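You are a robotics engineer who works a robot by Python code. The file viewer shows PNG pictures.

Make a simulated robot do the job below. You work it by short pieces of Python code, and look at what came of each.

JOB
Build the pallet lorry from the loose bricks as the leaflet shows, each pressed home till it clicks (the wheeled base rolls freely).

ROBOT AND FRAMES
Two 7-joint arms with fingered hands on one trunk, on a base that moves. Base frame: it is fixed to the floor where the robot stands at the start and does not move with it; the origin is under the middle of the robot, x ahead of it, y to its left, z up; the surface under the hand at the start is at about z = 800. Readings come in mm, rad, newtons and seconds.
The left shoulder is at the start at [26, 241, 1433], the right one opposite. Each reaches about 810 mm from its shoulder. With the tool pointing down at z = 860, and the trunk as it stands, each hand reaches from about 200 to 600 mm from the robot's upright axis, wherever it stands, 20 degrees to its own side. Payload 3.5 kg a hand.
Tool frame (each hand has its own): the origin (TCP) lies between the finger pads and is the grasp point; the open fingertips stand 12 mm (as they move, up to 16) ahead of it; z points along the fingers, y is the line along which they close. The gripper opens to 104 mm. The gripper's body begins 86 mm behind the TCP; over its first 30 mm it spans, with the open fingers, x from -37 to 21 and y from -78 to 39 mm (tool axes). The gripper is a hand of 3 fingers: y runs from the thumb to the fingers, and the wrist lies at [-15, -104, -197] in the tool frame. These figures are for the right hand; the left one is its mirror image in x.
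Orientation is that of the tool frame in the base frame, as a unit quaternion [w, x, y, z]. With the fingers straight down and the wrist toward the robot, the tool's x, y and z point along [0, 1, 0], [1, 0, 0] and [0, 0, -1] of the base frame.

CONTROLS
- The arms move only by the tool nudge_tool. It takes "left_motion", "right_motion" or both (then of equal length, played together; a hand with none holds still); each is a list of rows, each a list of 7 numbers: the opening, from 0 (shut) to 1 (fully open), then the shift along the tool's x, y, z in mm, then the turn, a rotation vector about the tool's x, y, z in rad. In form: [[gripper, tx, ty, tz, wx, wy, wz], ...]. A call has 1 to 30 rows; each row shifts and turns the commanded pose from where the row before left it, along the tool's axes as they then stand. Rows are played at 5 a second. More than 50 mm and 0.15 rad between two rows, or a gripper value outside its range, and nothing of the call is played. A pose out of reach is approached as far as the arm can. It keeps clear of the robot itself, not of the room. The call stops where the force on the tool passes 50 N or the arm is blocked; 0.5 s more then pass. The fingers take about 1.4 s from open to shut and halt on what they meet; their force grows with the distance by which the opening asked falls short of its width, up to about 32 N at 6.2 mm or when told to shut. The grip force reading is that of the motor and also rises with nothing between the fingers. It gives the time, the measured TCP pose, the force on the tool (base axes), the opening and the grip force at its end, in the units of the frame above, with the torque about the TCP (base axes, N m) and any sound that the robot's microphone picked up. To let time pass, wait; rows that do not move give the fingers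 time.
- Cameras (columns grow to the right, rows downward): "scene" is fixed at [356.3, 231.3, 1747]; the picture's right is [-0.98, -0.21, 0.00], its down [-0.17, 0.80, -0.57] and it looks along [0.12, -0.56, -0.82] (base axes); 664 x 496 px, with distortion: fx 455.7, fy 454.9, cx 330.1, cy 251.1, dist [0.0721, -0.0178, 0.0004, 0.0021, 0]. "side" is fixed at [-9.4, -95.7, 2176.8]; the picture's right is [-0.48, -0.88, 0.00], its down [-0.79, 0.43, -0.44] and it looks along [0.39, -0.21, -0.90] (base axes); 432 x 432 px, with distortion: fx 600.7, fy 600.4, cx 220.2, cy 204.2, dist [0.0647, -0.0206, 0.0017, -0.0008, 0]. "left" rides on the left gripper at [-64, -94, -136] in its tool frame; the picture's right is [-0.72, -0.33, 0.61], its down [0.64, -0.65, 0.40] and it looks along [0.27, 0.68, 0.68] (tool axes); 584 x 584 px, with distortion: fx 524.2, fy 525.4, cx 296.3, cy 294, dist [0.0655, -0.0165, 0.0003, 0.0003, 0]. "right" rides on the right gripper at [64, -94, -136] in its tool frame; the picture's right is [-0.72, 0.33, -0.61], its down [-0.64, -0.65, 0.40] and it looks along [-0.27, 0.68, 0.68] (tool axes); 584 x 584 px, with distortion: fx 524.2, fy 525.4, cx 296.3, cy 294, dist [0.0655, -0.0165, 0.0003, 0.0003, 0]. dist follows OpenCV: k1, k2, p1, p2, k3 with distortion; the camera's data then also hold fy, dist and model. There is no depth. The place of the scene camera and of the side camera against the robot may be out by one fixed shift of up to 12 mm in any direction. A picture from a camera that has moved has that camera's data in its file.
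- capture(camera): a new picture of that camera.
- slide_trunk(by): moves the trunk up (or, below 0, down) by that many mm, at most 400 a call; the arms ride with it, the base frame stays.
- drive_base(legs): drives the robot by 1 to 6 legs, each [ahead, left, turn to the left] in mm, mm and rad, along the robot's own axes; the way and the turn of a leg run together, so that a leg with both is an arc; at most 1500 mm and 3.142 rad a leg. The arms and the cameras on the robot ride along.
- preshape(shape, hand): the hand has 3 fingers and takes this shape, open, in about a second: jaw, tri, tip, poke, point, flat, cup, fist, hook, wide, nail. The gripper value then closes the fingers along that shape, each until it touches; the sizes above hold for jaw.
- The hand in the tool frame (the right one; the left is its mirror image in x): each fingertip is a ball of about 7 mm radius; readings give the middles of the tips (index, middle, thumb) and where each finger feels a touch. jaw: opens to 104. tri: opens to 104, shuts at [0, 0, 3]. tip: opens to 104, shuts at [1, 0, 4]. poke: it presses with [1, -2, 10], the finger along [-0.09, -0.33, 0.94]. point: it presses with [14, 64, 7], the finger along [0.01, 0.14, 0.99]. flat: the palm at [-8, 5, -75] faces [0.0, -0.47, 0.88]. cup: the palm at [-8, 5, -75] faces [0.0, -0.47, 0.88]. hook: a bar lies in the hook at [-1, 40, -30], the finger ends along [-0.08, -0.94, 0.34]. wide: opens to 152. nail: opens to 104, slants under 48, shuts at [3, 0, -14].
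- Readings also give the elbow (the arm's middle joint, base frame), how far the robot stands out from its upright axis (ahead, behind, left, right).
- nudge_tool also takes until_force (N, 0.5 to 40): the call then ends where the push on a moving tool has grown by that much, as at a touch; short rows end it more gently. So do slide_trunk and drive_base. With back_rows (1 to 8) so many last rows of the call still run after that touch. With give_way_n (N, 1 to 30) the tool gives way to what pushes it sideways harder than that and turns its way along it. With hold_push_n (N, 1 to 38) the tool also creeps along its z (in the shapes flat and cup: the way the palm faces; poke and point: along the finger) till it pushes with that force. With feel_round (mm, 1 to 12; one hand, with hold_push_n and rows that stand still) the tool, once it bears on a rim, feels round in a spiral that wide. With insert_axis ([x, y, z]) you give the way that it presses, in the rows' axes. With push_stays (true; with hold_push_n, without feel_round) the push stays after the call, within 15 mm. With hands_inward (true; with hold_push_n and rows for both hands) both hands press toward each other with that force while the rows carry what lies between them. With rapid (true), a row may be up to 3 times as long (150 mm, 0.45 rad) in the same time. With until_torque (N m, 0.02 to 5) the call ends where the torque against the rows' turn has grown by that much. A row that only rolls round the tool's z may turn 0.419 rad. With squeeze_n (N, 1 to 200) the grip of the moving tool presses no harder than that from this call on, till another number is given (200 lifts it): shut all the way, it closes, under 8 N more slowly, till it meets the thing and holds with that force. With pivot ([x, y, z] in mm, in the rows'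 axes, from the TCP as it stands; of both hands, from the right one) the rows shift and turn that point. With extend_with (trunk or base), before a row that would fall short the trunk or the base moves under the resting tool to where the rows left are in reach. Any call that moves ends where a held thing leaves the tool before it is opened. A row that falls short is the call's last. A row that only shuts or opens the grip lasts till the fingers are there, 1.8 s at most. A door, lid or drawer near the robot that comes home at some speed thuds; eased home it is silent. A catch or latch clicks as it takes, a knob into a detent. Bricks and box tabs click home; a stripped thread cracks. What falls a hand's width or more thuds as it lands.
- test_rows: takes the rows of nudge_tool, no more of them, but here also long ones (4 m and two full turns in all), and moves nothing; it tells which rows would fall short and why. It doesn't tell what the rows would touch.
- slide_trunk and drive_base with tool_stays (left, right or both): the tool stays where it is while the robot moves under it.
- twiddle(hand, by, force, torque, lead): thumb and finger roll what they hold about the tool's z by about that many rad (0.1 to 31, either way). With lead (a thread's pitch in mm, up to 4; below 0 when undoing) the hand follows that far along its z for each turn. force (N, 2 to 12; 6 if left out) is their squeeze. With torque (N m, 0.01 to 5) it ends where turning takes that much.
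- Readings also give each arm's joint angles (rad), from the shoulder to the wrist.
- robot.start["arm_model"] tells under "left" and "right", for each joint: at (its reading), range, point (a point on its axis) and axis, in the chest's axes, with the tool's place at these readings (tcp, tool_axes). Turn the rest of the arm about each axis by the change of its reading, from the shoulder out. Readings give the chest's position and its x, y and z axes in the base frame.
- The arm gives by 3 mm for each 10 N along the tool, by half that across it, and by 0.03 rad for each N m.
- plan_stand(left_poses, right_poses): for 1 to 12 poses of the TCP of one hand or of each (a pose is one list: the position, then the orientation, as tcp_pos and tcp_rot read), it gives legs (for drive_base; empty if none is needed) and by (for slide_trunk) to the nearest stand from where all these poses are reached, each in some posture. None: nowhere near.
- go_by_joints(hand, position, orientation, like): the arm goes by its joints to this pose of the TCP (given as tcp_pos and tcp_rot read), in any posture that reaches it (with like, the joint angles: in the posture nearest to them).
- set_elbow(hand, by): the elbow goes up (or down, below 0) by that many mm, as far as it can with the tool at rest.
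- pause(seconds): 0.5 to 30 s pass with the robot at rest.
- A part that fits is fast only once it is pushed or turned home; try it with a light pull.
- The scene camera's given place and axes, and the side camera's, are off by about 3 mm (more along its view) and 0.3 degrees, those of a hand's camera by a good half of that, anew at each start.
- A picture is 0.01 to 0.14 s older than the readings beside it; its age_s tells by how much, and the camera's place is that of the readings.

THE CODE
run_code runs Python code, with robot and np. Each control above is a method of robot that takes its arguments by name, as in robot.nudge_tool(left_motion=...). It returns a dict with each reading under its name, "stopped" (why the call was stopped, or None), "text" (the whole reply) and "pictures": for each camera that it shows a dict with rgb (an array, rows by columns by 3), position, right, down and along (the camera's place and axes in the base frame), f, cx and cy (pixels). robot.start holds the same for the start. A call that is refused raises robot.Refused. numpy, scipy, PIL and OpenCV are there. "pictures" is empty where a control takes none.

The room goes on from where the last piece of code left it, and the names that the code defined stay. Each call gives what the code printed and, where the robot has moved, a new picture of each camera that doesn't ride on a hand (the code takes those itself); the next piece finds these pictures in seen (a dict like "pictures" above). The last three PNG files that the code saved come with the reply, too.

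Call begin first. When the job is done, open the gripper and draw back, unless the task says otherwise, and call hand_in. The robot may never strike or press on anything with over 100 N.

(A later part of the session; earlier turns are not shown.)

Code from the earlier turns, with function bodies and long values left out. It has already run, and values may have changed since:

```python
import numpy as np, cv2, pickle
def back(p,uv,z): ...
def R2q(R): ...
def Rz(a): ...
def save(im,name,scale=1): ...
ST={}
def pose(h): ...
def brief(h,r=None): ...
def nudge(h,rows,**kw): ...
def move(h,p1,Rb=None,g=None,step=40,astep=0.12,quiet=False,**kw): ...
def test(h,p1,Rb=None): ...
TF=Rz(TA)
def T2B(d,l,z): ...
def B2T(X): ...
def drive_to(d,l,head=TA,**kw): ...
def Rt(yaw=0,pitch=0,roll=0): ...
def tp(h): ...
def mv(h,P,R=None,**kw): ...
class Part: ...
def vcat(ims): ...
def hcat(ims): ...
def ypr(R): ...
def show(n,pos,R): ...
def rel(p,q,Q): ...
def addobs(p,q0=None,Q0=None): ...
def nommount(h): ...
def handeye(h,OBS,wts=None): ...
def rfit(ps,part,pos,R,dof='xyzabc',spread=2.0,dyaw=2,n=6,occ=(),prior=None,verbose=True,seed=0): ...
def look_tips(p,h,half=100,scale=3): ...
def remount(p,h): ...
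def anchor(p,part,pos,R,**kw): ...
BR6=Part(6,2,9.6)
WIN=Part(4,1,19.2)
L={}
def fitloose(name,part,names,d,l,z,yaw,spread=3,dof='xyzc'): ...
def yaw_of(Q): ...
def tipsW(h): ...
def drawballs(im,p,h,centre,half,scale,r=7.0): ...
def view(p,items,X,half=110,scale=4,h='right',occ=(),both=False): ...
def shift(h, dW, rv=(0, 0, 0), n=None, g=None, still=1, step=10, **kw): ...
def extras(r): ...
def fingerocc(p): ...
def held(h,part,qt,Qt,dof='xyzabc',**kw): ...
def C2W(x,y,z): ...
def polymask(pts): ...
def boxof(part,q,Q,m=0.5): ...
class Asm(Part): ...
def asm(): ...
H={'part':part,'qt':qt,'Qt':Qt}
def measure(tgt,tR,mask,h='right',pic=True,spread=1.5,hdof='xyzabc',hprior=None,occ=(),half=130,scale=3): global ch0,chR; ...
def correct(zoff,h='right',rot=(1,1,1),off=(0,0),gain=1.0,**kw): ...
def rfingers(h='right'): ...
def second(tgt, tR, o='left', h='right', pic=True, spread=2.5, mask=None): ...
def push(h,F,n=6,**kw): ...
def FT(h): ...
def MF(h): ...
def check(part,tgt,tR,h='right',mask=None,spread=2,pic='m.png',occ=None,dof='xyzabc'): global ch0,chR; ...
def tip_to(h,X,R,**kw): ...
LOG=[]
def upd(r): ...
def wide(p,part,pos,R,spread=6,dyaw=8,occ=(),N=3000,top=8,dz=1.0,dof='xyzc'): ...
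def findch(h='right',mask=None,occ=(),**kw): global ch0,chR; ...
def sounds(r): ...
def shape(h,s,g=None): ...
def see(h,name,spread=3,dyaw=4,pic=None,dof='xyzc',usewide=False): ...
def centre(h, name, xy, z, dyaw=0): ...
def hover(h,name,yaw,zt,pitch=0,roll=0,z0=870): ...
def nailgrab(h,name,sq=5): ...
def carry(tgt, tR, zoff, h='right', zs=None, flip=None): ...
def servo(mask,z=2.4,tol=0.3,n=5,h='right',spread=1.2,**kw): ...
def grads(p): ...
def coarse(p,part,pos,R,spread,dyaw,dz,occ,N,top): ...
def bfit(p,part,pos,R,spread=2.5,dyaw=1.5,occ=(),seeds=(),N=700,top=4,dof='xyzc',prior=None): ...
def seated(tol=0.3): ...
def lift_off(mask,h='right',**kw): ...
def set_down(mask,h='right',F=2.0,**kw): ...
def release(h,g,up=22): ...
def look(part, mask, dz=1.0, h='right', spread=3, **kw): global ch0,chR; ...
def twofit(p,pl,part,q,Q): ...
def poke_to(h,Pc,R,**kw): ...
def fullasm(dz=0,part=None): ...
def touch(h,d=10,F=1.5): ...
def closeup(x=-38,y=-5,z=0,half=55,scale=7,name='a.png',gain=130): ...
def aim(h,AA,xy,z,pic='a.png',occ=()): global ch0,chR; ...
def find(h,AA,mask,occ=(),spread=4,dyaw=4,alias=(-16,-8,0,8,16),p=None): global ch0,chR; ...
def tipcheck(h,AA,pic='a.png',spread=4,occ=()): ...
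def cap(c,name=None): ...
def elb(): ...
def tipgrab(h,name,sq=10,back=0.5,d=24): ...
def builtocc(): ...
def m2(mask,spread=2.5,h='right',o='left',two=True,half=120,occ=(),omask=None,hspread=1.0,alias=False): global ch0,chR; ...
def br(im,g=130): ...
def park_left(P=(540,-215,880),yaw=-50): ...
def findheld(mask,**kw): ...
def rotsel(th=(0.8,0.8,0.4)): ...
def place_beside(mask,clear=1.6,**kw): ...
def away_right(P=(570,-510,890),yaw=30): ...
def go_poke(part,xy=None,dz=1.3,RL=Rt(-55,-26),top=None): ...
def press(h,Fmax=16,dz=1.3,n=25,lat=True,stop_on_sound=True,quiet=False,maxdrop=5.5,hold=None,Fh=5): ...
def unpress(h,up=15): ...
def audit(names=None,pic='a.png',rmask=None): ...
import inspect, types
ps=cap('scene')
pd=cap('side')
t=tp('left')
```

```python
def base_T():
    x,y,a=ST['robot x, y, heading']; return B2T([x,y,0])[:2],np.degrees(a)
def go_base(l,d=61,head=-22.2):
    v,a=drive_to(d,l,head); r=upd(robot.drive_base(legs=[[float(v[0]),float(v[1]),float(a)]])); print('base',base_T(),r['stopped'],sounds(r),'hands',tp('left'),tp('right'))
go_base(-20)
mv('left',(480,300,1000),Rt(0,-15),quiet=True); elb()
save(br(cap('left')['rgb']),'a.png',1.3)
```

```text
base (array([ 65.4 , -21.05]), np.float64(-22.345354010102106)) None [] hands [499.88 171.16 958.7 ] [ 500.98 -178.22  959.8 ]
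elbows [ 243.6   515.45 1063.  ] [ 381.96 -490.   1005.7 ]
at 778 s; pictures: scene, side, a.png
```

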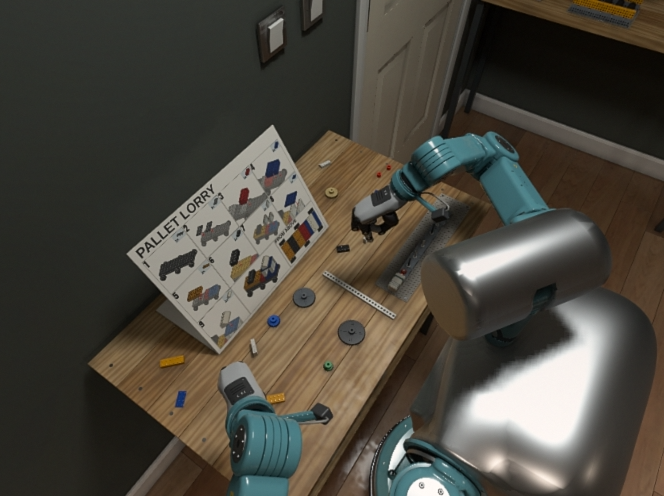

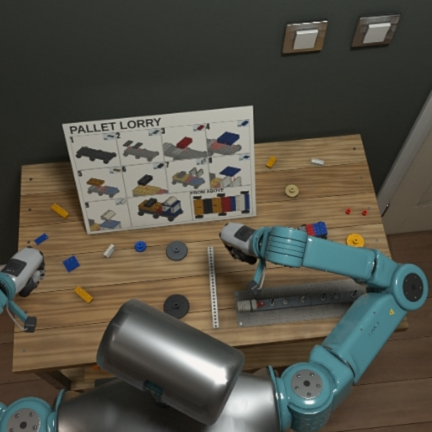

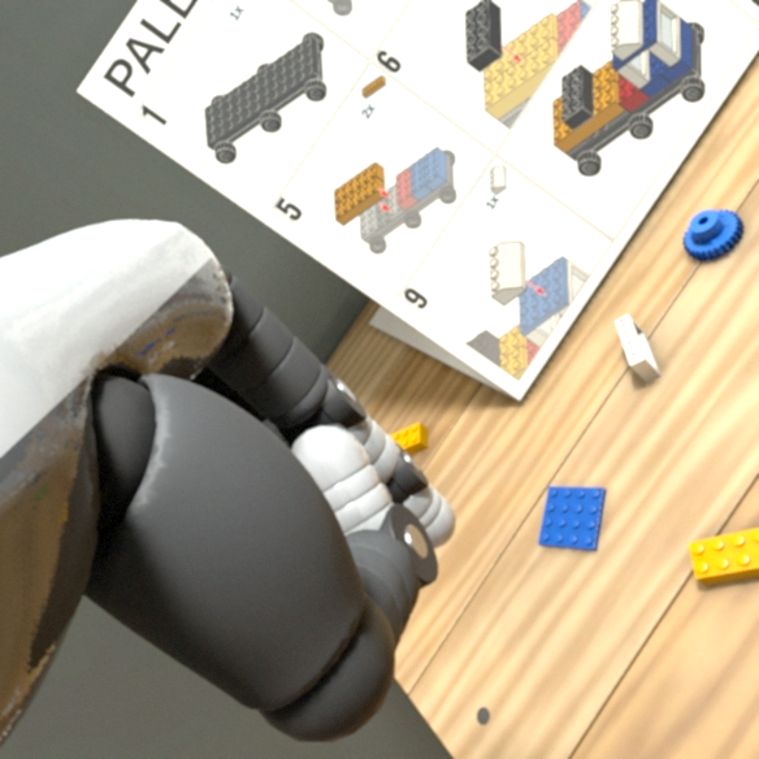

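```python
pL1=cap('left')
print(test('left',T2B(420,380,1000),Rt(45,-30)))
mv('left',(420,380,1000),Rt(45,-30),quiet=True); elb()
p=cap('left'); print(TF.T@p['along'],B2T(p['position']))
save(br(p['rgb']),'a.png',1.2)
```

```text
left hand would fall short: row 1, 2, 3, 4, 5, 6, 7, 8, 9, 10, 11 (row 1: joint 4 at its end (1 is at the shoulder); short by 13.0 mm and 0.105 rad; the last pose is in reach with the trunk moved by 250.0 mm; with extend_with the robot looks for a place from which the rows are in reach)
left fingertips at the last pose, as now bent (base frame): [[533.0, 190.0, 997.0], [503.0, 190.0, 1039.0], [512.0, 177.0, 1034.0]]
elbows [ 247.13  517.65 1062.6 ] [ 381.96 -490.   1005.7 ]
[ 0.81 -0.01 -0.59] [ 370.28  213.58 1105.21]
at 779 s; pictures: scene, side, a.png
```

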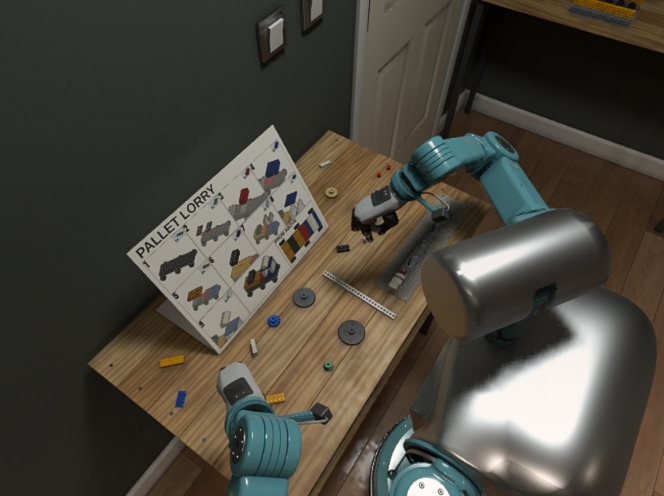

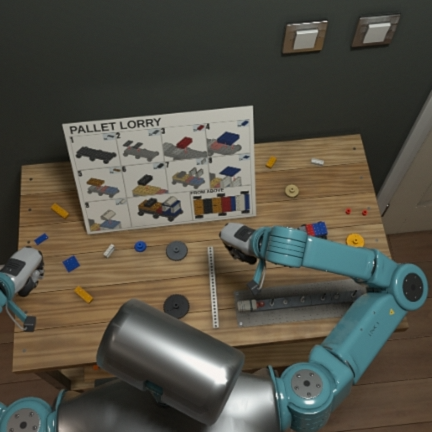

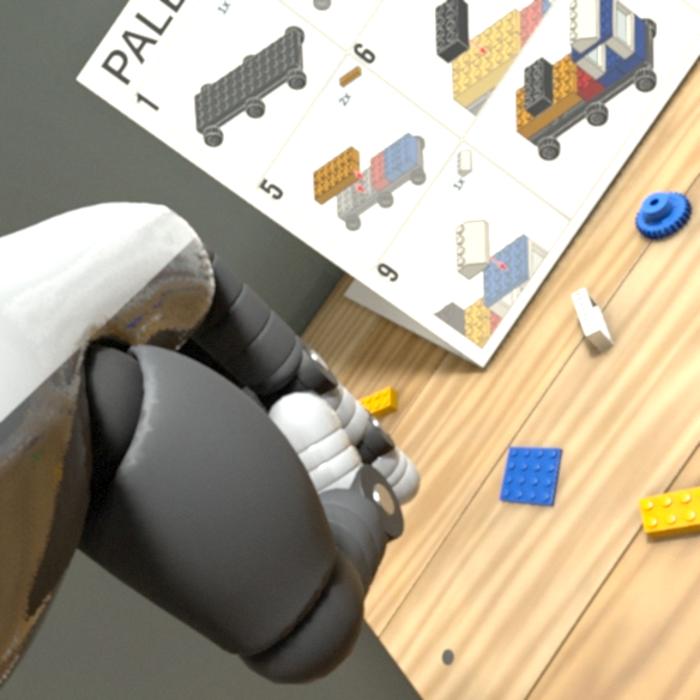

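```python
t=test('left',T2B(600,480,1020),Rt(50,-35)); print(t)
if 'every row' in t:
    mv('left',(600,480,1020),Rt(50,-35),quiet=True); elb()
    p=cap('left'); print(TF.T@p['along'],B2T(p['position']))
    save(br(p['rgb']),'a.png',1.2)
```

```text
every row is in reach
left fingertips at the last pose, as now bent (base frame): [[737.0, 217.0, 1018.0], [704.0, 212.0, 1057.0], [714.0, 200.0, 1052.0]]
elbows [ 257.41  513.1  1051.9 ] [ 381.96 -490.   1005.7 ]
[ 0.41  0.9  -0.17] [ 546.27  322.35 1082.09]
at 782 s; pictures: scene, side, a.png
```

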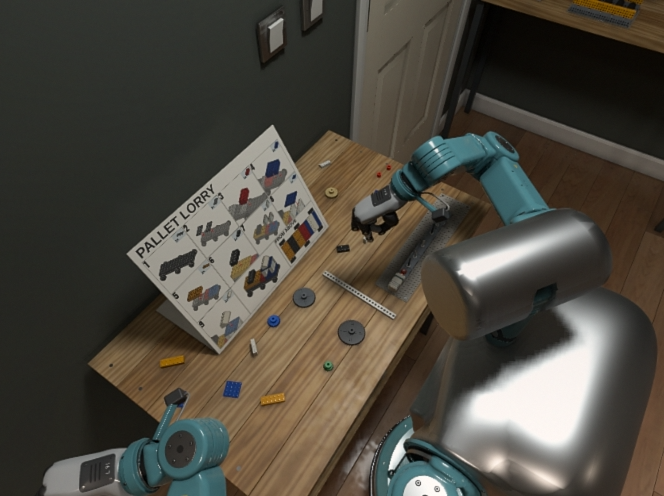

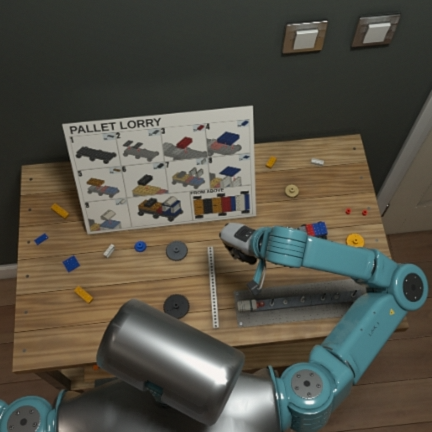

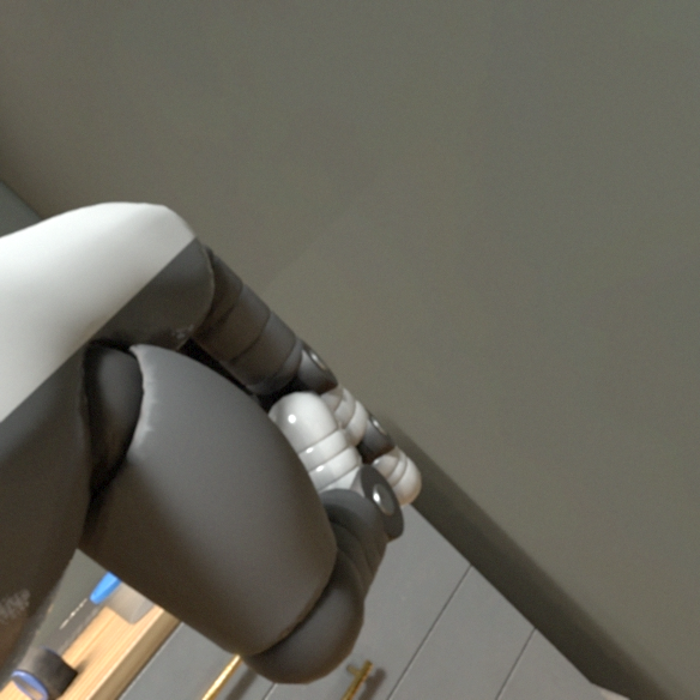

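```python
mv('left',(520,380,1000),Rt(-20,-15),quiet=True)
go_base(60)
for n,uv,z in [('PL',(573/1.3,515/1.3),803),('W1',(635/1.3,345/1.3),815),('Bend',(700/1.3,548/1.3),809)]:
    print(n,B2T(back(pL1,uv,z)))
L['oB']=(BR6,T2B(495,180,809.4),TF@Rz(42))
L['oA']=(BR6,T2B(722,238,809.4),TF@Rz(42))
shape('right','tip',0.58); print(ST['right_fingertips'],ST['right_grip_width'])
hover('right','oB',42,860,z0=930); elb()
p=see('right','oB',spread=8,dyaw=8,usewide=True,pic='a.png'); save(br(p['rgb']),'b.png',1.3)
```

```text
base (array([62.6 , 59.14]), np.float64(-22.746424466693682)) None [] hands [ 520.68  456.58 1000.2 ] [496.89 -97.81 959.4 ]
PL [583.94 208.44 803.  ]
W1 [602.57 116.51 815.  ]
Bend [519.31 190.01 809.  ]
[[0.2, 37.0, 3.4], [-9.4, -3.2, -46.4], [0.2, -37.7, 2.9]] 58.6
right t 792.4 pos [524.8 -20.8 858. ] F [0.6, -0.2, -0.1] T [0.01, -0.03, -0.01] w 58.6 gf 0.1 stop None
   err [-1.52 -0.43 -2.  ] [ 0.22 -0.29  0.24]
elbows [ 128.14  599.88 1071.5 ] [ 476.12 -166.55  989.4 ]
  wide [4.05 4.05 4.05 4.05 4.05 4.05 4.05 4.05]
oB [501.09 178.97 809.62] yaw 45.2 tool yaw 42.2 in tool [-5.07  5.09 48.4 ] tips [ 0.2 37.   3.4] [  0.2 -37.7   2.9] score 4.05
at 792 s; pictures: scene, side, a.png, b.png
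```

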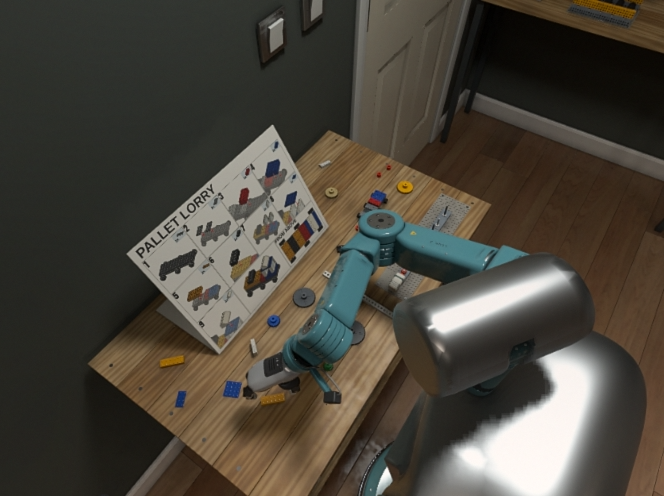

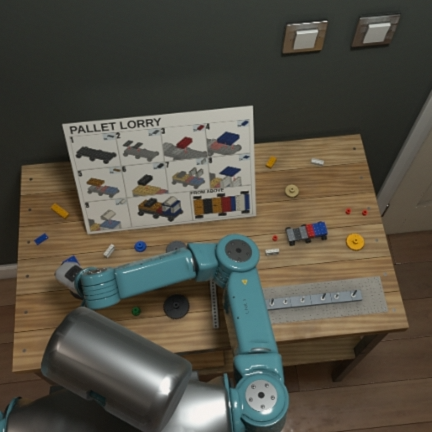

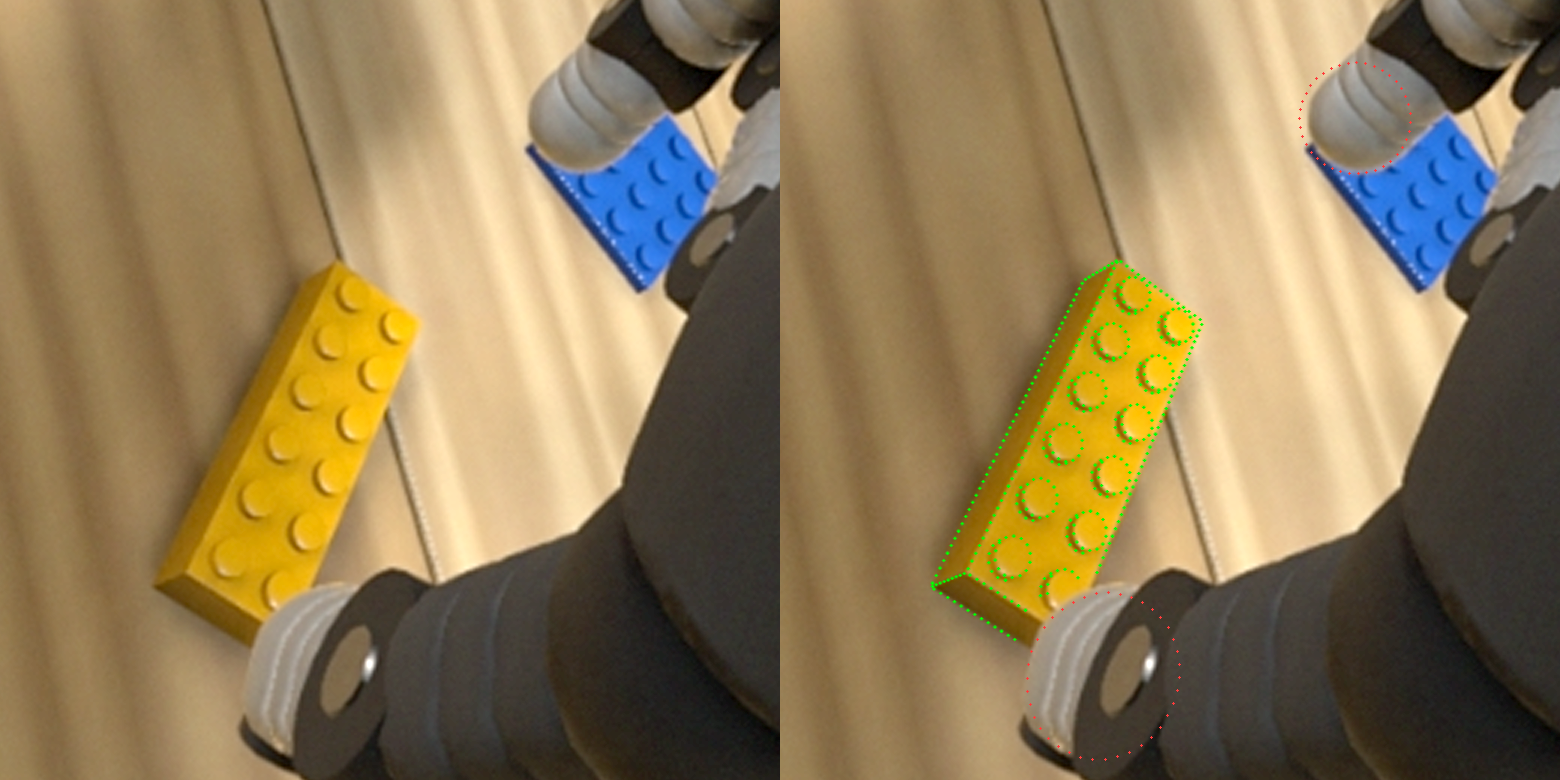

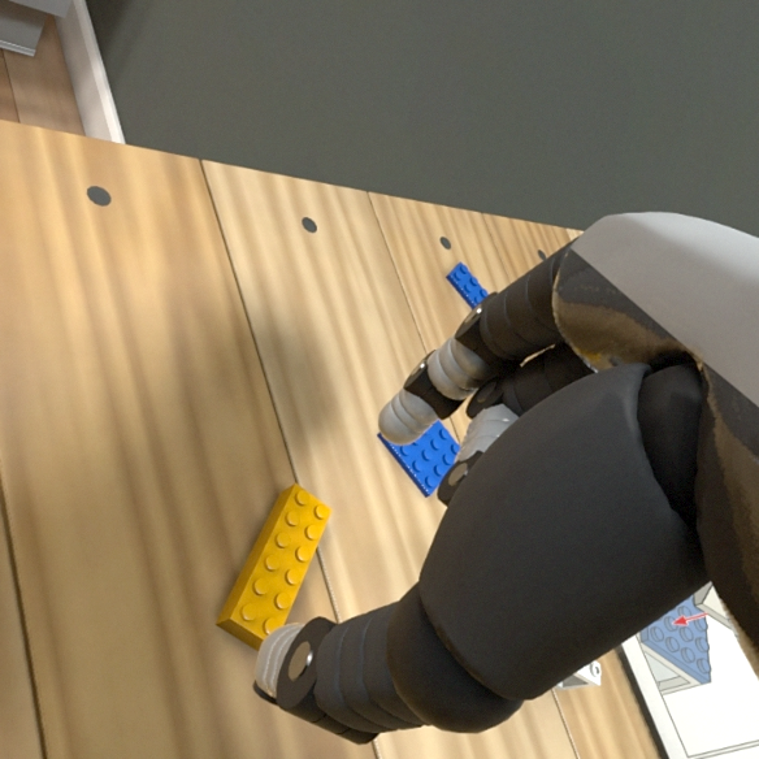

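```python
part,q,Q=L['oB']; t,R=pose('right')
R1=Rt(yaw_of(Q),3); move('right',q-R1@np.array([0,-0.4,18]),R1,step=8,quiet=True)
see('right','oB',spread=2)
centre('right','oB',(0,-0.4),3.7); see('right','oB',spread=2)
part,q,Q=L['oB']; t,R=pose('right'); e=R.T@(q-t)-[0,-0.4,3.7]
if np.abs(e).max()>0.6: centre('right','oB',(0,-0.4),3.7); see('right','oB',spread=2)
def grab(h,name,sq=8,lift=8):
    r=nudge(h,[[0,0,0,0,0,0,0]]*2,squeeze_n=sq); brief(h); print(ST.get(h+'_touch'),ST[h+'_fingertips'],sounds(r))
    part,q,Q=L[name]; t,R=pose(h); qt,Qt=R.T@(q-t),R.T@Q
    p,q,Q,qt,Qt=held(h,part,qt,Qt,verbose=False); i1=view(p,[(part,q,Q)],p['tcp'],130,3,h=h)
    r=shift(h,[0,0,lift],step=5); brief(h); print(ST.get(h+'_touch'),sounds(r))
    p,q,Q,qt,Qt=held(h,part,qt,Qt,verbose=False)
    save(hcat([i1,view(p,[(part,q,Q)],p['tcp'],130,3,h=h)]),'a.png'); save(p['rgb'],'b.png',1.5)
    H.update(part=part,qt=qt,Qt=Qt)
grab('right','oB')
```

```text
oB [502.07 179.47 810.59] yaw 45.2 tool yaw 44.9 in tool [ 0.6  -1.   17.18] tips [ 0.2 37.   3.4] [  0.2 -37.7   2.9] score 3.49
oB [501.91 179.92 809.25] yaw 45.2 tool yaw 45.3 in tool [ 0.17 -0.06  4.26] tips [ 0.2 37.   3.4] [  0.2 -37.7   2.9] score 3.48
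right t 796.3 pos [532.1 -22.5 815.7] F [0.5, 0.5, 3.1] T [-0.01, 0.09, 0.01] w 40.2 gf 8.2 stop None
[[0.4, 21.6, 3.7], None, [-0.2, -24.8, 6.2]] [[0.3, 27.5, 3.4], [-8.7, -2.7, -53.8], [-0.1, -28.0, 3.4]] []
held in tool [ 0.3  -0.89  5.07] world ypr [45.52 -1.99 -0.95] tool ypr [45.29  2.83 -0.08]
right t 797.4 pos [531.4 -23.1 822.4] F [0.2, -0.2, -0.6] T [0.02, 0.03, -0.03] w 33.4 gf 7.8 stop None
[[0.1, 18.5, 5.4], None, [-3.7, -27.1, 10.9]] []
held in tool [0.23 2.78 6.35] world ypr [47.86 -9.54 -4.72] tool ypr [45.29  2.83 -0.08]
at 797 s; pictures: scene, side, a.png, b.png
```

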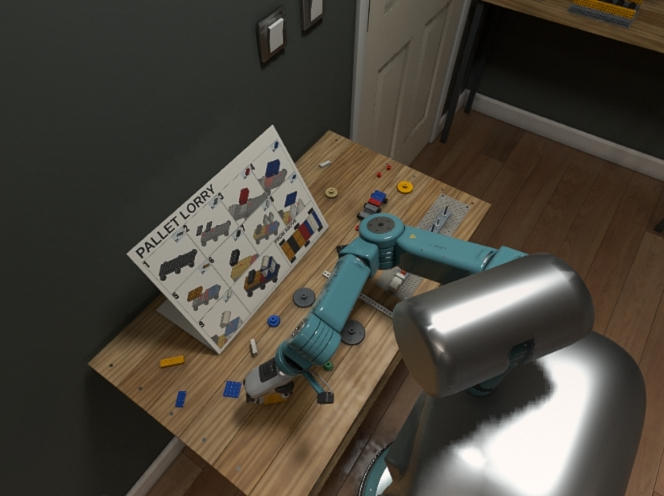

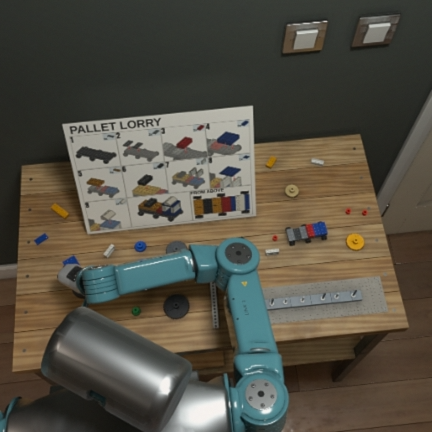

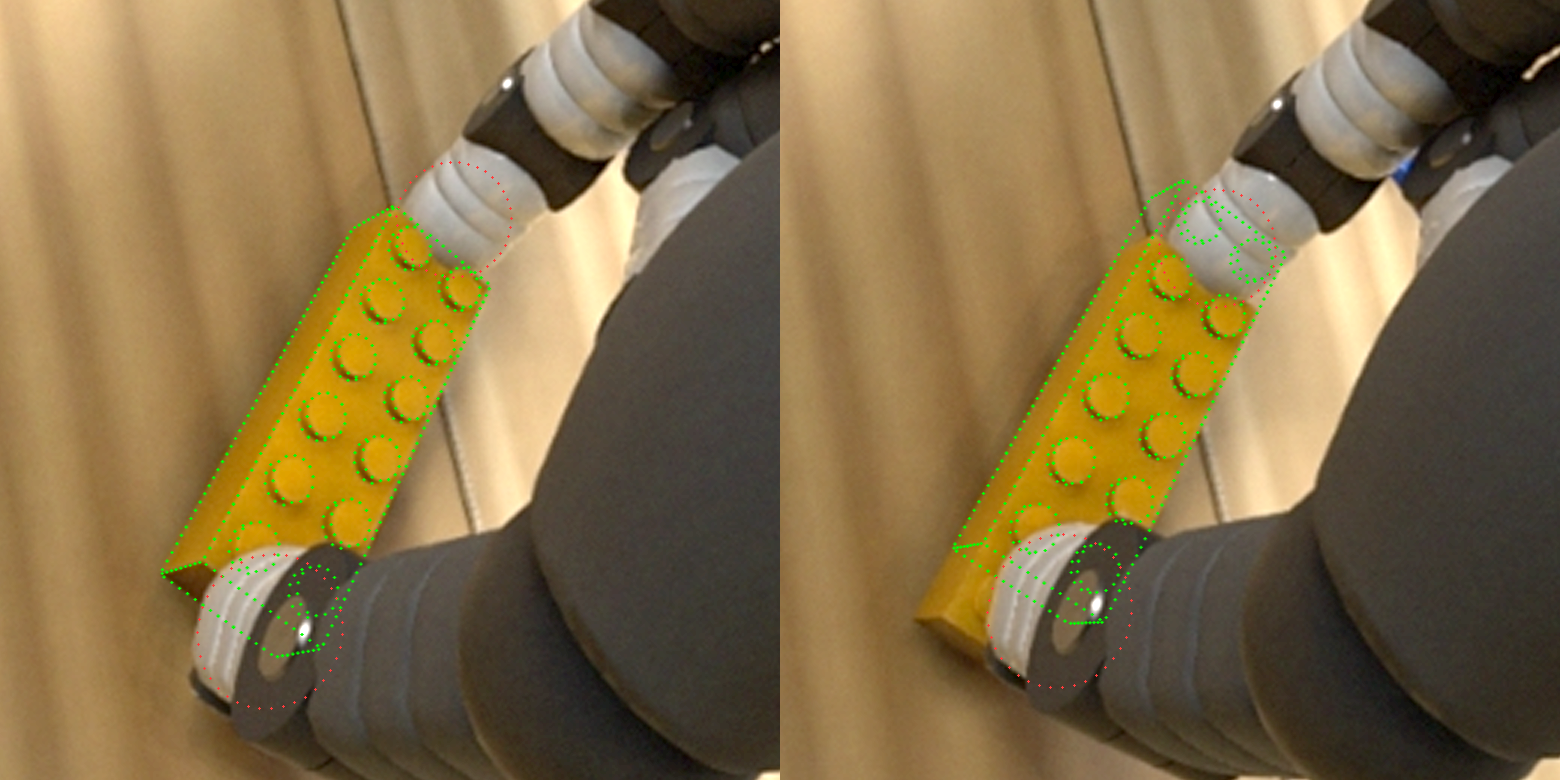

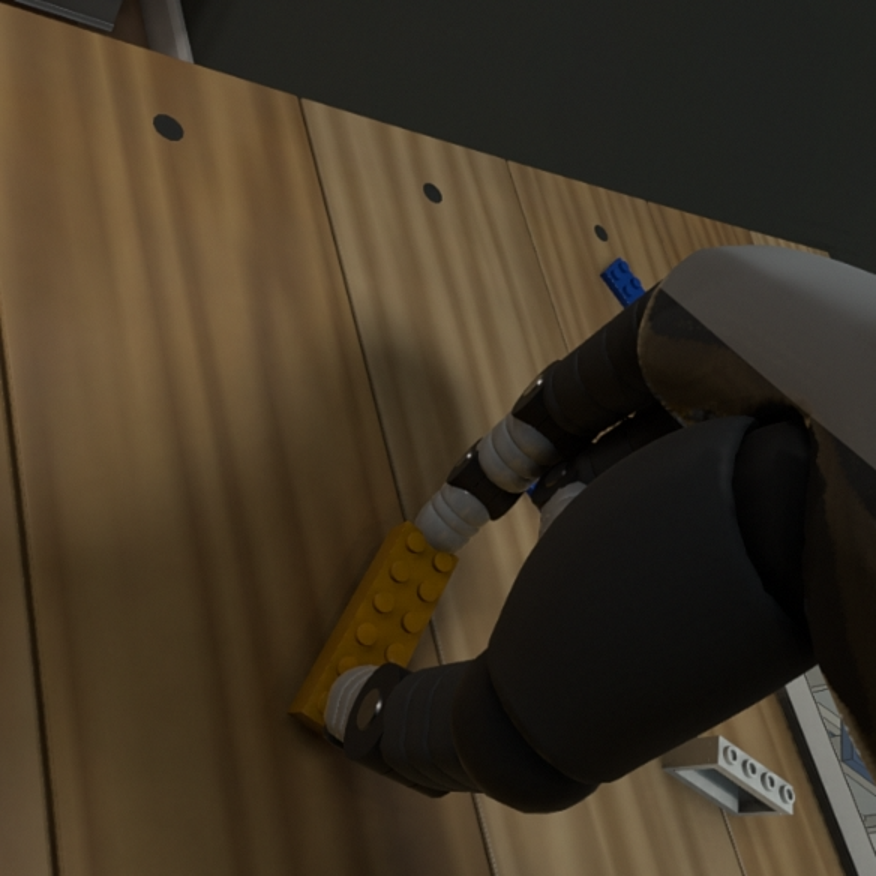

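```python
r=shift('right',[0,0,-6],n=6,still=0,until_force=2); brief('right'); print(ST.get('right_touch'),sounds(r))
r=nudge('right',[[0.58,0,0,0,0,0,0]]*2); print(sounds(r))
shift('right',[0,0,15],step=6)
see('right','oB',spread=8,dyaw=8,usewide=True,pic='a.png')
import re
for s in LOG:
    if 'right_touch' in s and 'right_shape: tip' in s:
        m=re.findall(r'right_(?:touch|fingertips|grip_width|grip_force): (.*)',s)
        if 'None, [' in m[-1] or 'None, [' in m[-2]: last=m; 
        key=str(m)[:20]
        if key!=globals().get('_k'): print(m); _k=key
```

```text
, [1.3, -17.2, 3.0]]']
['27.7', '9.7', '[[0.9, 18.4, 3.7], [-9.1, -3.6, -58.8], [0.2, -22.5, 3.0]]', '[[1.8, 14.2, 4.4], -, [1.1, -17.8, 3.1]]']
['27.7', '10.0', '[[0.9, 18.4, 3.7], [-9.1, -3.6, -58.8], [0.2, -22.5, 3.0]]', '[[0.5, 13.7, 4.0], -, [0.2, -16.8, 2.5]]']
['28.0', '10.2', '[[0.9, 18.4, 3.7], [-9.1, -3.6, -58.8], [0.2, -22.5, 3.0]]', '[[1.5, 14.1, 3.2], -, [1.1, -17.0, 3.8]]']
['27.9', '10.0', '[[0.9, 18.4, 3.7], [-9.1, -3.6, -58.8], [0.2, -22.5, 3.0]]', '[[1.4, 13.8, 3.9], -, [0.9, -17.3, 3.6]]']
['22.5', '32.2', '[[-0.4, 18.4, 4.0], [-9.1, -3.6, -58.8], [0.5, -22.1, 3.0]]', '[[0.3, 14.7, 3.7], -, [0.8, -17.1, 3.2]]']
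['22.4', '31.9', '[[1.2, 18.0, 4.8], [-9.1, -3.6, -58.8], [0.6, -21.5, 2.7]]', '[[1.3, 14.4, 4.1], -, [1.1, -16.9, 2.2]]']
['22.4', '31.3', '[[1.2, 18.0, 4.8], [-9.1, -3.6, -58.8], [1.3, -21.4, 1.8]]', '[[0.6, 14.5, 4.0], -, [1.1, -17.4, 2.1]]']
['22.5', '31.8', '[[1.2, 18.0, 4.8], [-9.1, -3.6, -58.8], [1.3, -21.4, 1.8]]', '[[0.5, 15.1, 5.0], -, [1.8, -16.6, 2.3]]']
['22.5', '32.0', '[[1.2, 18.0, 4.8], [-9.1, -3.6, -58.8], [1.3, -21.4, 1.8]]', '[[0.9, 14.7, 4.1], -, [1.1, -16.5, 2.2]]']
['22.5', '32.2', '[[1.2, 18.0, 4.8], [-9.1, -3.6, -58.8], [1.3, -21.4, 1.8]]', '[[1.0, 15.1, 4.1], -, [1.2, -16.9, 1.9]]']
['22.5', '32.0', '[[1.2, 18.0, 4.8], [-9.1, -3.6, -58.8], [1.3, -21.4, 1.8]]', '[[0.9, 15.5, 4.4], -, [1.2, -17.2, 1.9]]']
['22.4', '31.8', '[[1.2, 18.0, 4.8], [-9.1, -3.6, -58.8], [1.3, -21.4, 1.8]]', '[[1.3, 15.0, 4.0], -, [1.0, -16.9, 2.4]]']
['22.2', '32.0', '[[-0.4, 18.2, 3.6], [-9.1, -3.6, -58.8], [1.3, -21.4, 1.8]]', '[[0.7, 14.7, 3.4], -, [0.9, -17.2, 2.1]]']
['22.2', '32.4', '[[-0.4, 18.2, 3.6], [-9.1, -3.6, -58.8], [1.3, -21.4, 1.8]]', '[[1.0, 15.4, 3.0], -, [0.9, -16.8, 1.9]]']
['22.2', '32.1', '[[-0.4, 18.2, 3.6], [-9.1, -3.6, -58.8], [1.3, -21.4, 1.8]]', '[[0.2, 15.7, 5.4], -, [1.2, -16.8, 1.6]]']
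['22.1', '32.2', '[[0.6, 16.1, 3.1], [-9.1, -3.6, -58.8], [1.2, -19.1, 2.1]]', '[[0.7, 14.8, 3.0], -, [1.3, -17.8, 1.6]]']
['22.0', '32.3', '[[0.6, 16.1, 3.1], [-9.1, -3.6, -58.8], [1.2, -19.1, 2.1]]', '[[1.4, 15.5, 2.5], -, [0.6, -16.7, 2.4]]']
['22.0', '31.8', '[[0.6, 16.1, 3.1], [-9.1, -3.6, -58.8], [1.2, -19.1, 2.1]]', '[[0.7, 14.9, 3.5], -, [1.9, -17.3, 1.3]]']
['22.0', '32.2', '[[0.6, 16.1, 3.1], [-9.1, -3.6, -58.8], [1.2, -19.1, 2.1]]', '[[1.2, 14.6, 2.8], -, [0.8, -17.7, 2.0]]']
['21.9', '31.8', '[[0.6, 16.1, 3.1], [-9.1, -3.6, -58.8], [1.2, -19.1, 2.1]]', '[[0.5, 15.1, 2.6], -, [1.2, -16.7, 1.6]]']
['21.9', '31.9', '[[0.6, 16.1, 3.1], [-9.1, -3.6, -58.8], [-0.4, -19.4, 1.8]]', '[[0.6, 14.7, 2.8], -, [0.8, -17.2, 1.8]]']
['17.3', '32.3', '[[2.5, 1.9, -1.3], [-8.1, -2.3, -59.8], [0.8, -7.1, -2.0]]', '[[1.7, 15.0, -21.7], [-7.5, 7.2, -31.4], [2.9, -8.0, -2.0]]']
['17.0', '32.3', '[[2.5, 1.9, -1.3], [-8.1, -2.3, -59.8], [0.8, -7.1, -2.0]]', '[[3.0, 14.6, -22.3], [-7.3, 6.5, -32.3], [0.7, -16.0, -24.7]]']
['16.5', '32.4', '[[2.5, 1.9, -1.3], [-9.4, -2.1, -58.8], [0.8, -7.1, -2.0]]', '[[3.0, 15.2, -21.7], [-7.5, 7.2, -32.1], [0.6, -15.9, -24.4]]']
['15.9', '31.8', '[[2.5, 1.9, -1.3], [-9.4, -2.1, -58.8], [0.8, -7.1, -2.0]]', '[[3.7, 14.8, -22.4], [-7.2, 7.0, -31.6], [0.9, -16.7, -24.9]]']
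['15.8', '31.9', '[[2.7, 2.4, -1.0], [-9.4, -2.1, -58.8], [0.8, -7.1, -2.0]]', '[[2.9, 15.1, -21.8], [-7.5, 6.8, -32.0], [1.4, -15.9, -24.6]]']
['15.8', '32.1', '[[3.2, 3.1, -0.2], [-9.4, -2.1, -58.8], [1.3, -6.5, -1.0]]', '[[3.1, 15.6, -22.5], [-6.9, 6.1, -31.9], [0.9, -16.1, -25.0]]']
['16.3', '9.6', '[[2.1, 4.8, 1.1], [-9.4, -2.1, -58.8], [1.0, -9.2, 0.2]]', '[[1.8, 16.0, -21.6], [-7.2, 9.2, -30.7], [4.1, -11.3, 4.0]]']
['24.1', '0.0', '[[0.4, 11.9, 1.8], [-9.4, -2.1, -58.8], [1.2, -16.5, 0.7]]', '[[3.9, 12.0, 11.4], -, [4.1, -18.3, 8.9]]']
['64.6', '0.0', '[[0.3, 37.2, 3.7], [-9.5, -4.4, -47.9], [0.6, -38.6, 3.4]]', '[-, -, [3.9, -44.0, 12.6]]']
['44.1', '0.0', '[[0.1, 28.4, 4.2], [-9.5, -4.4, -47.9], [0.3, -29.3, 2.8]]', '[[2.7, 32.1, 12.8], -, -]']
['25.1', '10.4', '[[0.8, 18.1, 3.4], [-7.7, -3.6, -53.5], [0.6, -23.3, 2.8]]', '[[1.0, 13.6, 4.8], -, [-0.4, -18.4, 2.3]]']
['25.1', '10.1', '[[0.8, 18.1, 3.4], [-7.6, -3.0, -57.7], [0.6, -23.3, 2.8]]', '[[0.1, 14.2, 4.3], -, [-0.6, -17.2, 3.6]]']
['25.1', '10.2', '[[0.8, 18.1, 3.4], [-7.6, -3.0, -57.7], [0.6, -23.3, 2.8]]', '[[-0.3, 14.2, 3.8], -, [-0.3, -18.1, 3.7]]']
['25.7', '9.9', '[[0.2, 19.0, 4.4], [-7.6, -3.0, -57.7], [0.5, -23.0, 1.9]]', '[[0.2, 14.3, 3.8], -, [0.7, -17.5, 2.4]]']
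['25.7', '9.6', '[[0.2, 19.0, 4.4], [-7.6, -3.0, -57.7], [0.5, -23.0, 1.9]]', '[[1.8, 14.0, 4.3], -, [-0.6, -16.2, 3.4]]']
['25.7', '10.8', '[[0.2, 19.0, 4.4], [-7.6, -3.0, -57.7], [0.5, -23.0, 1.9]]', '[[1.4, 14.0, 4.8], -, [0.0, -17.0, 2.9]]']
['25.7', '9.8', '[[0.2, 19.0, 4.4], [-7.6, -3.0, -57.7], [0.5, -23.0, 1.9]]', '[[0.1, 13.9, 3.3], -, [-0.2, -17.3, 2.1]]']
['23.9', '9.8', '[[0.2, 19.0, 4.4], [-7.6, -3.0, -57.7], [0.3, -22.8, 2.4]]', '[[1.2, 14.1, 4.4], -, [-0.2, -18.3, 3.8]]']
['23.6', '10.4', '[[0.2, 19.0, 4.4], [-7.6, -3.0, -57.7], [0.3, -22.8, 2.4]]', '[[-0.2, 13.7, 3.8], -, [-0.1, -17.7, 4.9]]']
['23.6', '10.0', '[[0.2, 19.0, 4.4], [-7.6, -3.0, -57.7], [0.3, -22.8, 2.4]]', '[[-0.1, 13.1, 4.5], -, [0.0, -18.5, 3.3]]']
['23.6', '10.2', '[[0.2, 19.0, 4.4], [-7.6, -3.0, -57.7], [0.3, -22.8, 2.4]]', '[[0.3, 14.3, 4.1], -, [-0.5, -16.8, 3.3]]']
['23.9', '9.6', '[[0.2, 19.0, 4.4], [-7.6, -3.0, -57.7], [0.3, -22.8, 2.4]]', '[[1.5, 13.9, 4.2], -, [-0.1, -17.4, 2.8]]']
['26.0', '9.7', '[[0.2, 19.0, 4.4], [-7.6, -3.0, -57.7], [0.0, -21.8, 2.5]]', '[[0.3, 13.7, 3.5], -, [0.0, -17.5, 3.0]]']
['26.1', '10.0', '[[0.2, 19.0, 4.4], [-7.6, -3.0, -57.7], [0.0, -21.8, 2.5]]', '[[0.7, 13.2, 4.0], -, [0.5, -17.2, 2.1]]']
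['26.2', '9.9', '[[0.2, 19.0, 4.4], [-7.6, -3.0, -57.7], [0.0, -21.8, 2.5]]', '[[-0.1, 13.9, 4.3], -, [0.1, -17.2, 1.9]]']
['26.1', '10.2', '[[0.2, 19.0, 4.4], [-7.6, -3.0, -57.7], [0.0, -21.8, 2.5]]', '[[0.2, 14.2, 4.1], -, [0.0, -16.9, 1.7]]']
['43.2', '0.1', '[[0.1, 29.5, 3.9], [-8.8, -3.6, -46.4], [-0.1, -31.1, 3.3]]', '[[2.8, 31.9, 12.1], -, -]']
['43.6', '0.0', '[[0.1, 29.5, 3.9], [-8.8, -3.6, -46.4], [-0.1, -31.1, 3.3]]', '[[3.5, 32.6, 12.5], -, -]']
['27.8', '10.1', '[[-0.2, 19.9, 4.6], [-8.8, -3.6, -46.4], [0.0, -22.3, 3.1]]', '[[1.1, 16.1, 6.2], -, [1.6, -19.1, 5.1]]']
['26.0', '9.9', '[[-0.3, 19.2, 3.8], [-7.3, -3.2, -57.3], [-0.9, -23.0, 2.8]]', '[[0.0, 15.0, 4.1], -, [0.3, -16.6, 3.0]]']
['26.2', '9.9', '[[-0.3, 19.2, 3.8], [-8.7, -3.4, -57.5], [-0.9, -23.0, 2.8]]', '[[0.0, 15.3, 4.3], -, [0.0, -17.5, 2.5]]']
['26.2', '9.6', '[[-0.3, 19.2, 3.8], [-8.7, -3.4, -57.5], [1.2, -22.6, 3.5]]', '[[-0.7, 14.9, 3.7], -, [1.2, -17.7, 3.3]]']
['26.2', '9.5', '[[-0.3, 19.2, 3.8], [-8.7, -3.4, -57.5], [1.2, -22.6, 3.5]]', '[[-0.3, 15.2, 3.5], -, [1.2, -16.5, 2.6]]']
['26.2', '10.0', '[[-0.3, 19.2, 3.8], [-8.7, -3.4, -57.5], [1.2, -22.6, 3.5]]', '[[0.4, 15.1, 4.8], -, [1.4, -16.6, 2.6]]']
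['26.2', '9.9', '[[-0.3, 19.2, 3.8], [-8.7, -3.4, -57.5], [1.2, -22.6, 3.5]]', '[[-0.2, 14.7, 3.8], -, [0.5, -17.3, 3.3]]']
['26.2', '9.6', '[[-0.3, 19.2, 3.8], [-8.7, -3.4, -57.5], [1.2, -22.6, 3.5]]', '[[0.8, 14.4, 4.3], -, [1.1, -17.5, 3.1]]']
['26.1', '9.7', '[[-0.3, 19.2, 3.8], [-8.7, -3.4, -57.5], [1.2, -22.6, 3.5]]', '[[0.1, 14.7, 3.6], -, [0.9, -16.7, 2.6]]']
['26.1', '10.0', '[[-0.3, 19.2, 3.8], [-8.7, -3.4, -57.5], [1.2, -22.6, 3.5]]', '[[0.1, 15.5, 3.6], -, [0.9, -17.2, 2.9]]']
['26.1', '10.2', '[[-0.3, 19.2, 3.8], [-8.7, -3.4, -57.5], [0.4, -22.1, 3.3]]', '[[0.4, 15.4, 3.3], -, [-0.4, -17.4, 3.1]]']
['26.3', '9.8', '[[-0.3, 19.2, 3.8], [-8.7, -3.4, -57.5], [0.4, -22.1, 3.3]]', '[[-0.1, 14.5, 4.1], -, [0.2, -17.2, 2.5]]']
['40.2', '8.2', '[[0.3, 27.5, 3.4], [-8.7, -2.7, -53.8], [-0.1, -28.0, 3.4]]', '[[0.4, 21.6, 3.7], -, [-0.2, -24.8, 6.2]]']
['33.4', '7.8', '[[0.5, 22.7, 3.8], [-8.3, -2.5, -57.0], [0.1, -26.0, 2.9]]', '[[0.1, 18.5, 5.4], -, [-3.7, -27.1, 10.9]]']
['33.3', '7.9', '[[0.5, 22.7, 3.8], [-7.8, -1.9, -59.1], [-0.3, -24.7, 3.1]]', '[[-0.1, 18.0, 5.0], -, [-4.0, -26.7, 11.0]]']
at 801 s; pictures: scene, side, a.png
```

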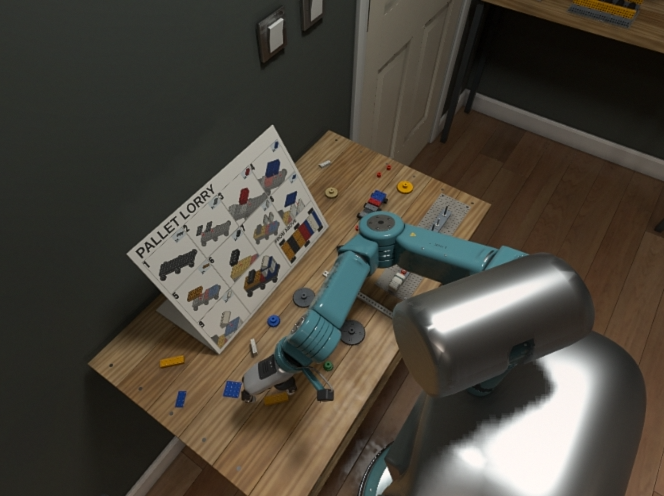

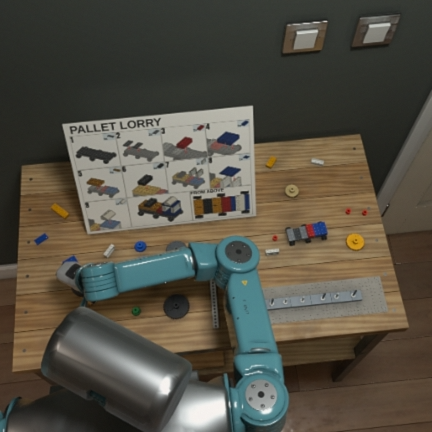

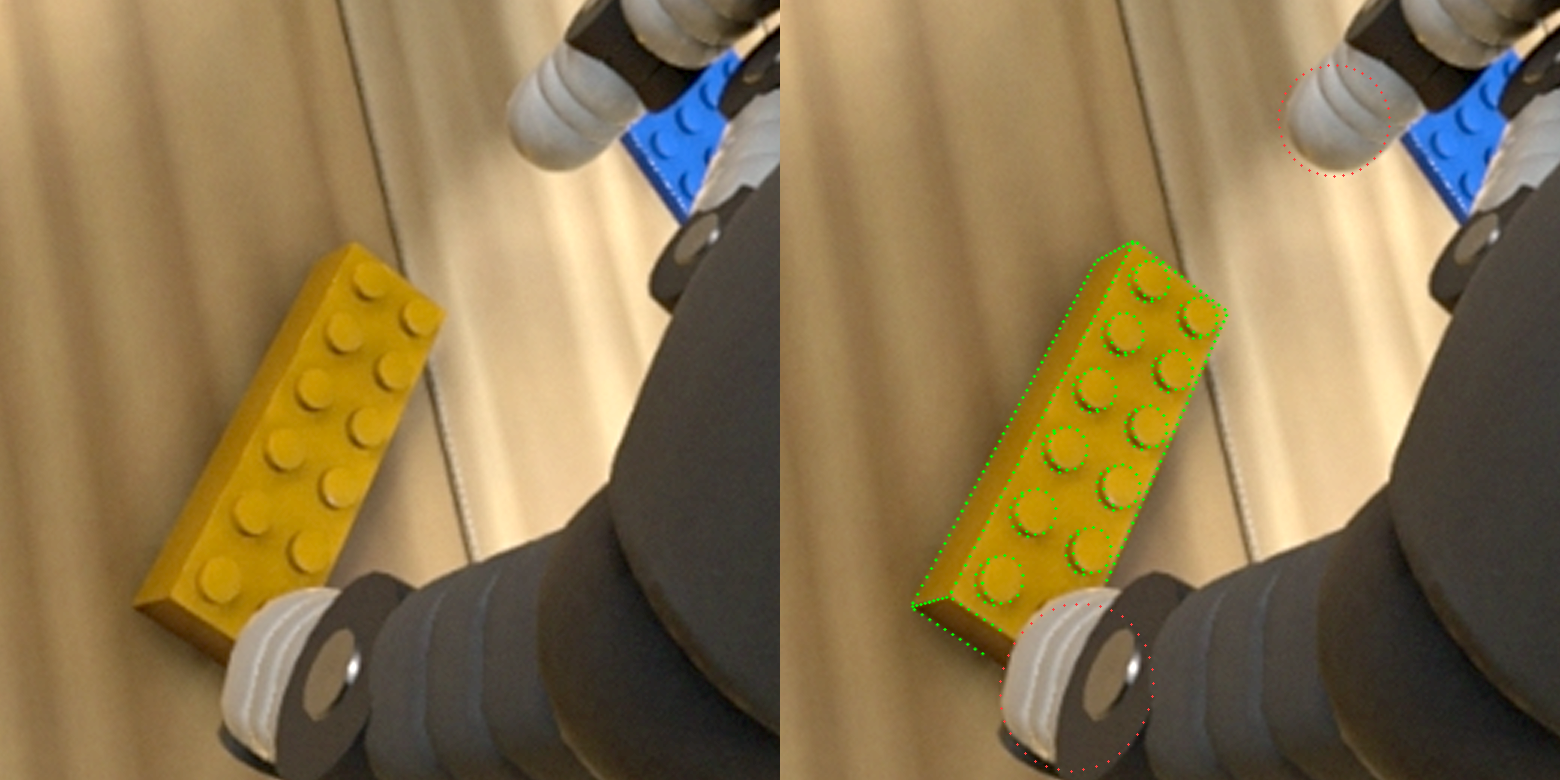

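```python
k=None;cnt=0
for s in LOG:
    if 'right_touch' in s and 'right_shape: nail' in s:
        m=re.findall(r'right_(?:touch|fingertips|grip_width|grip_force): (.*)',s)
        key=(round(float(m[0])/2),round(float(m[1])/2))
        if key!=k: print(m); k=key
shift('right',[0,0,25],step=10)
shape('right','nail',0.6); ims=[]
for g in (0.56,0.52,0.48,0.44,0.36,0.25,0.15):
    nudge('right',[[g,0,0,0,0,0,0]]*2); print(g,ST['right_grip_width'],ST['right_fingertips'])
    p=cap('right'); ims.append(cv2.resize(br(p['rgb'])[220:584,110:400],None,fx=1.35,fy=1.35))
save(vcat([hcat(ims[:4]),hcat(ims[4:]+ims[-1:])]),'a.png')
```

```text
['41.9', '0.1', '[[0.5, 26.2, -12.8], [-9.2, -3.5, -47.4], [1.8, -27.9, -15.1]]', '[[4.7, 24.1, -5.8], -, -]']
['25.4', '4.2', '[[3.1, 20.4, -12.8], [-8.7, -3.2, -56.3], [1.8, -22.6, -14.6]]', '[[-0.2, 14.6, -7.7], -, [-0.9, -16.9, -6.5]]']
['24.7', '4.8', '[[2.6, 19.7, -12.8], [-9.7, -1.7, -56.9], [2.4, -22.3, -14.9]]', '[[-0.8, 15.2, -7.2], -, [-0.8, -16.0, -7.3]]']
['24.7', '5.3', '[[2.6, 19.7, -12.8], [-9.7, -1.7, -56.9], [2.4, -22.3, -14.9]]', '[[-1.0, 15.1, -7.2], -, [-0.8, -15.9, -7.0]]']
['24.7', '4.8', '[[2.6, 19.7, -12.8], [-9.7, -1.7, -56.9], [2.4, -22.3, -14.9]]', '[[-1.4, 14.7, -7.0], -, [-0.9, -16.1, -7.0]]']
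['25.1', '4.7', '[[3.0, 19.9, -12.6], [-9.7, -1.7, -56.9], [2.1, -22.0, -14.6]]', '[[-2.1, 15.0, -6.4], -, [-2.2, -17.0, -6.9]]']
['25.1', '5.4', '[[3.0, 19.9, -12.6], [-9.7, -1.7, -56.9], [2.1, -22.0, -14.6]]', '[[-1.5, 15.5, -7.4], -, [-2.3, -17.3, -7.4]]']
['25.1', '4.9', '[[3.0, 19.9, -12.6], [-9.7, -1.7, -56.9], [2.1, -22.0, -14.6]]', '[[-2.1, 14.4, -7.4], -, [-1.8, -17.1, -7.1]]']
['25.1', '5.2', '[[3.0, 19.9, -12.6], [-9.7, -1.7, -56.9], [2.1, -22.0, -14.6]]', '[[-1.9, 15.0, -7.3], -, [-2.1, -16.7, -6.6]]']
['25.1', '4.8', '[[3.0, 19.9, -12.6], [-9.7, -1.7, -56.9], [2.1, -22.0, -14.6]]', '[[-1.6, 14.8, -7.1], -, [-1.7, -17.0, -6.5]]']
['25.1', '5.4', '[[3.0, 19.9, -12.6], [-9.7, -1.7, -56.9], [2.1, -22.0, -14.6]]', '[[-1.6, 14.7, -6.6], -, [-2.1, -17.1, -7.1]]']
['25.1', '4.0', '[[2.4, 18.8, -12.9], [-9.7, -1.7, -56.9], [2.1, -22.0, -14.6]]', '[[-1.7, 15.3, -8.0], -, [-2.6, -17.1, -6.3]]']
['25.5', '5.3', '[[3.1, 21.0, -12.6], [-9.7, -1.7, -56.9], [2.1, -22.0, -14.6]]', '[[-1.8, 15.4, -7.5], -, [-1.6, -17.0, -6.6]]']
['24.8', '4.9', '[[1.6, 19.7, -12.8], [-9.7, -1.7, -56.9], [1.7, -21.4, -15.7]]', '[[-2.4, 14.6, -6.2], -, [-1.6, -16.1, -7.1]]']
['24.8', '5.1', '[[2.2, 20.6, -11.8], [-9.7, -1.7, -56.9], [1.7, -21.4, -15.7]]', '[[-1.8, 14.7, -7.4], -, [-2.1, -15.9, -7.2]]']
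['25.6', '5.2', '[[1.5, 19.7, -12.7], [-9.7, -1.7, -56.9], [1.7, -21.4, -15.7]]', '[[-1.9, 15.9, -6.8], -, [-1.5, -16.2, -6.9]]']
0.56 57.3 [[0.6, 36.2, -7.2], [-9.1, -4.2, -47.5], [0.7, -35.2, -7.2]]
0.52 34.7 [[1.6, 21.6, -10.7], [-8.3, -4.0, -50.5], [1.6, -21.5, -11.4]]
0.48 50.3 [[1.5, 29.4, -12.2], [-8.7, -4.0, -48.3], [0.5, -29.0, -13.6]]
0.44 45.1 [[1.7, 29.1, -13.6], [-9.2, -4.4, -47.7], [0.6, -31.5, -15.3]]
0.36 36.7 [[0.9, 25.4, -13.8], [-8.7, -3.8, -48.2], [1.1, -25.9, -15.7]]
0.25 25.8 [[1.9, 19.8, -14.7], [-10.1, -4.1, -47.4], [2.5, -20.7, -14.5]]
0.15 15.5 [[2.4, 15.2, -14.0], [-10.1, -4.1, -47.4], [3.3, -15.7, -15.8]]
at 812 s; pictures: scene, side, a.png
```

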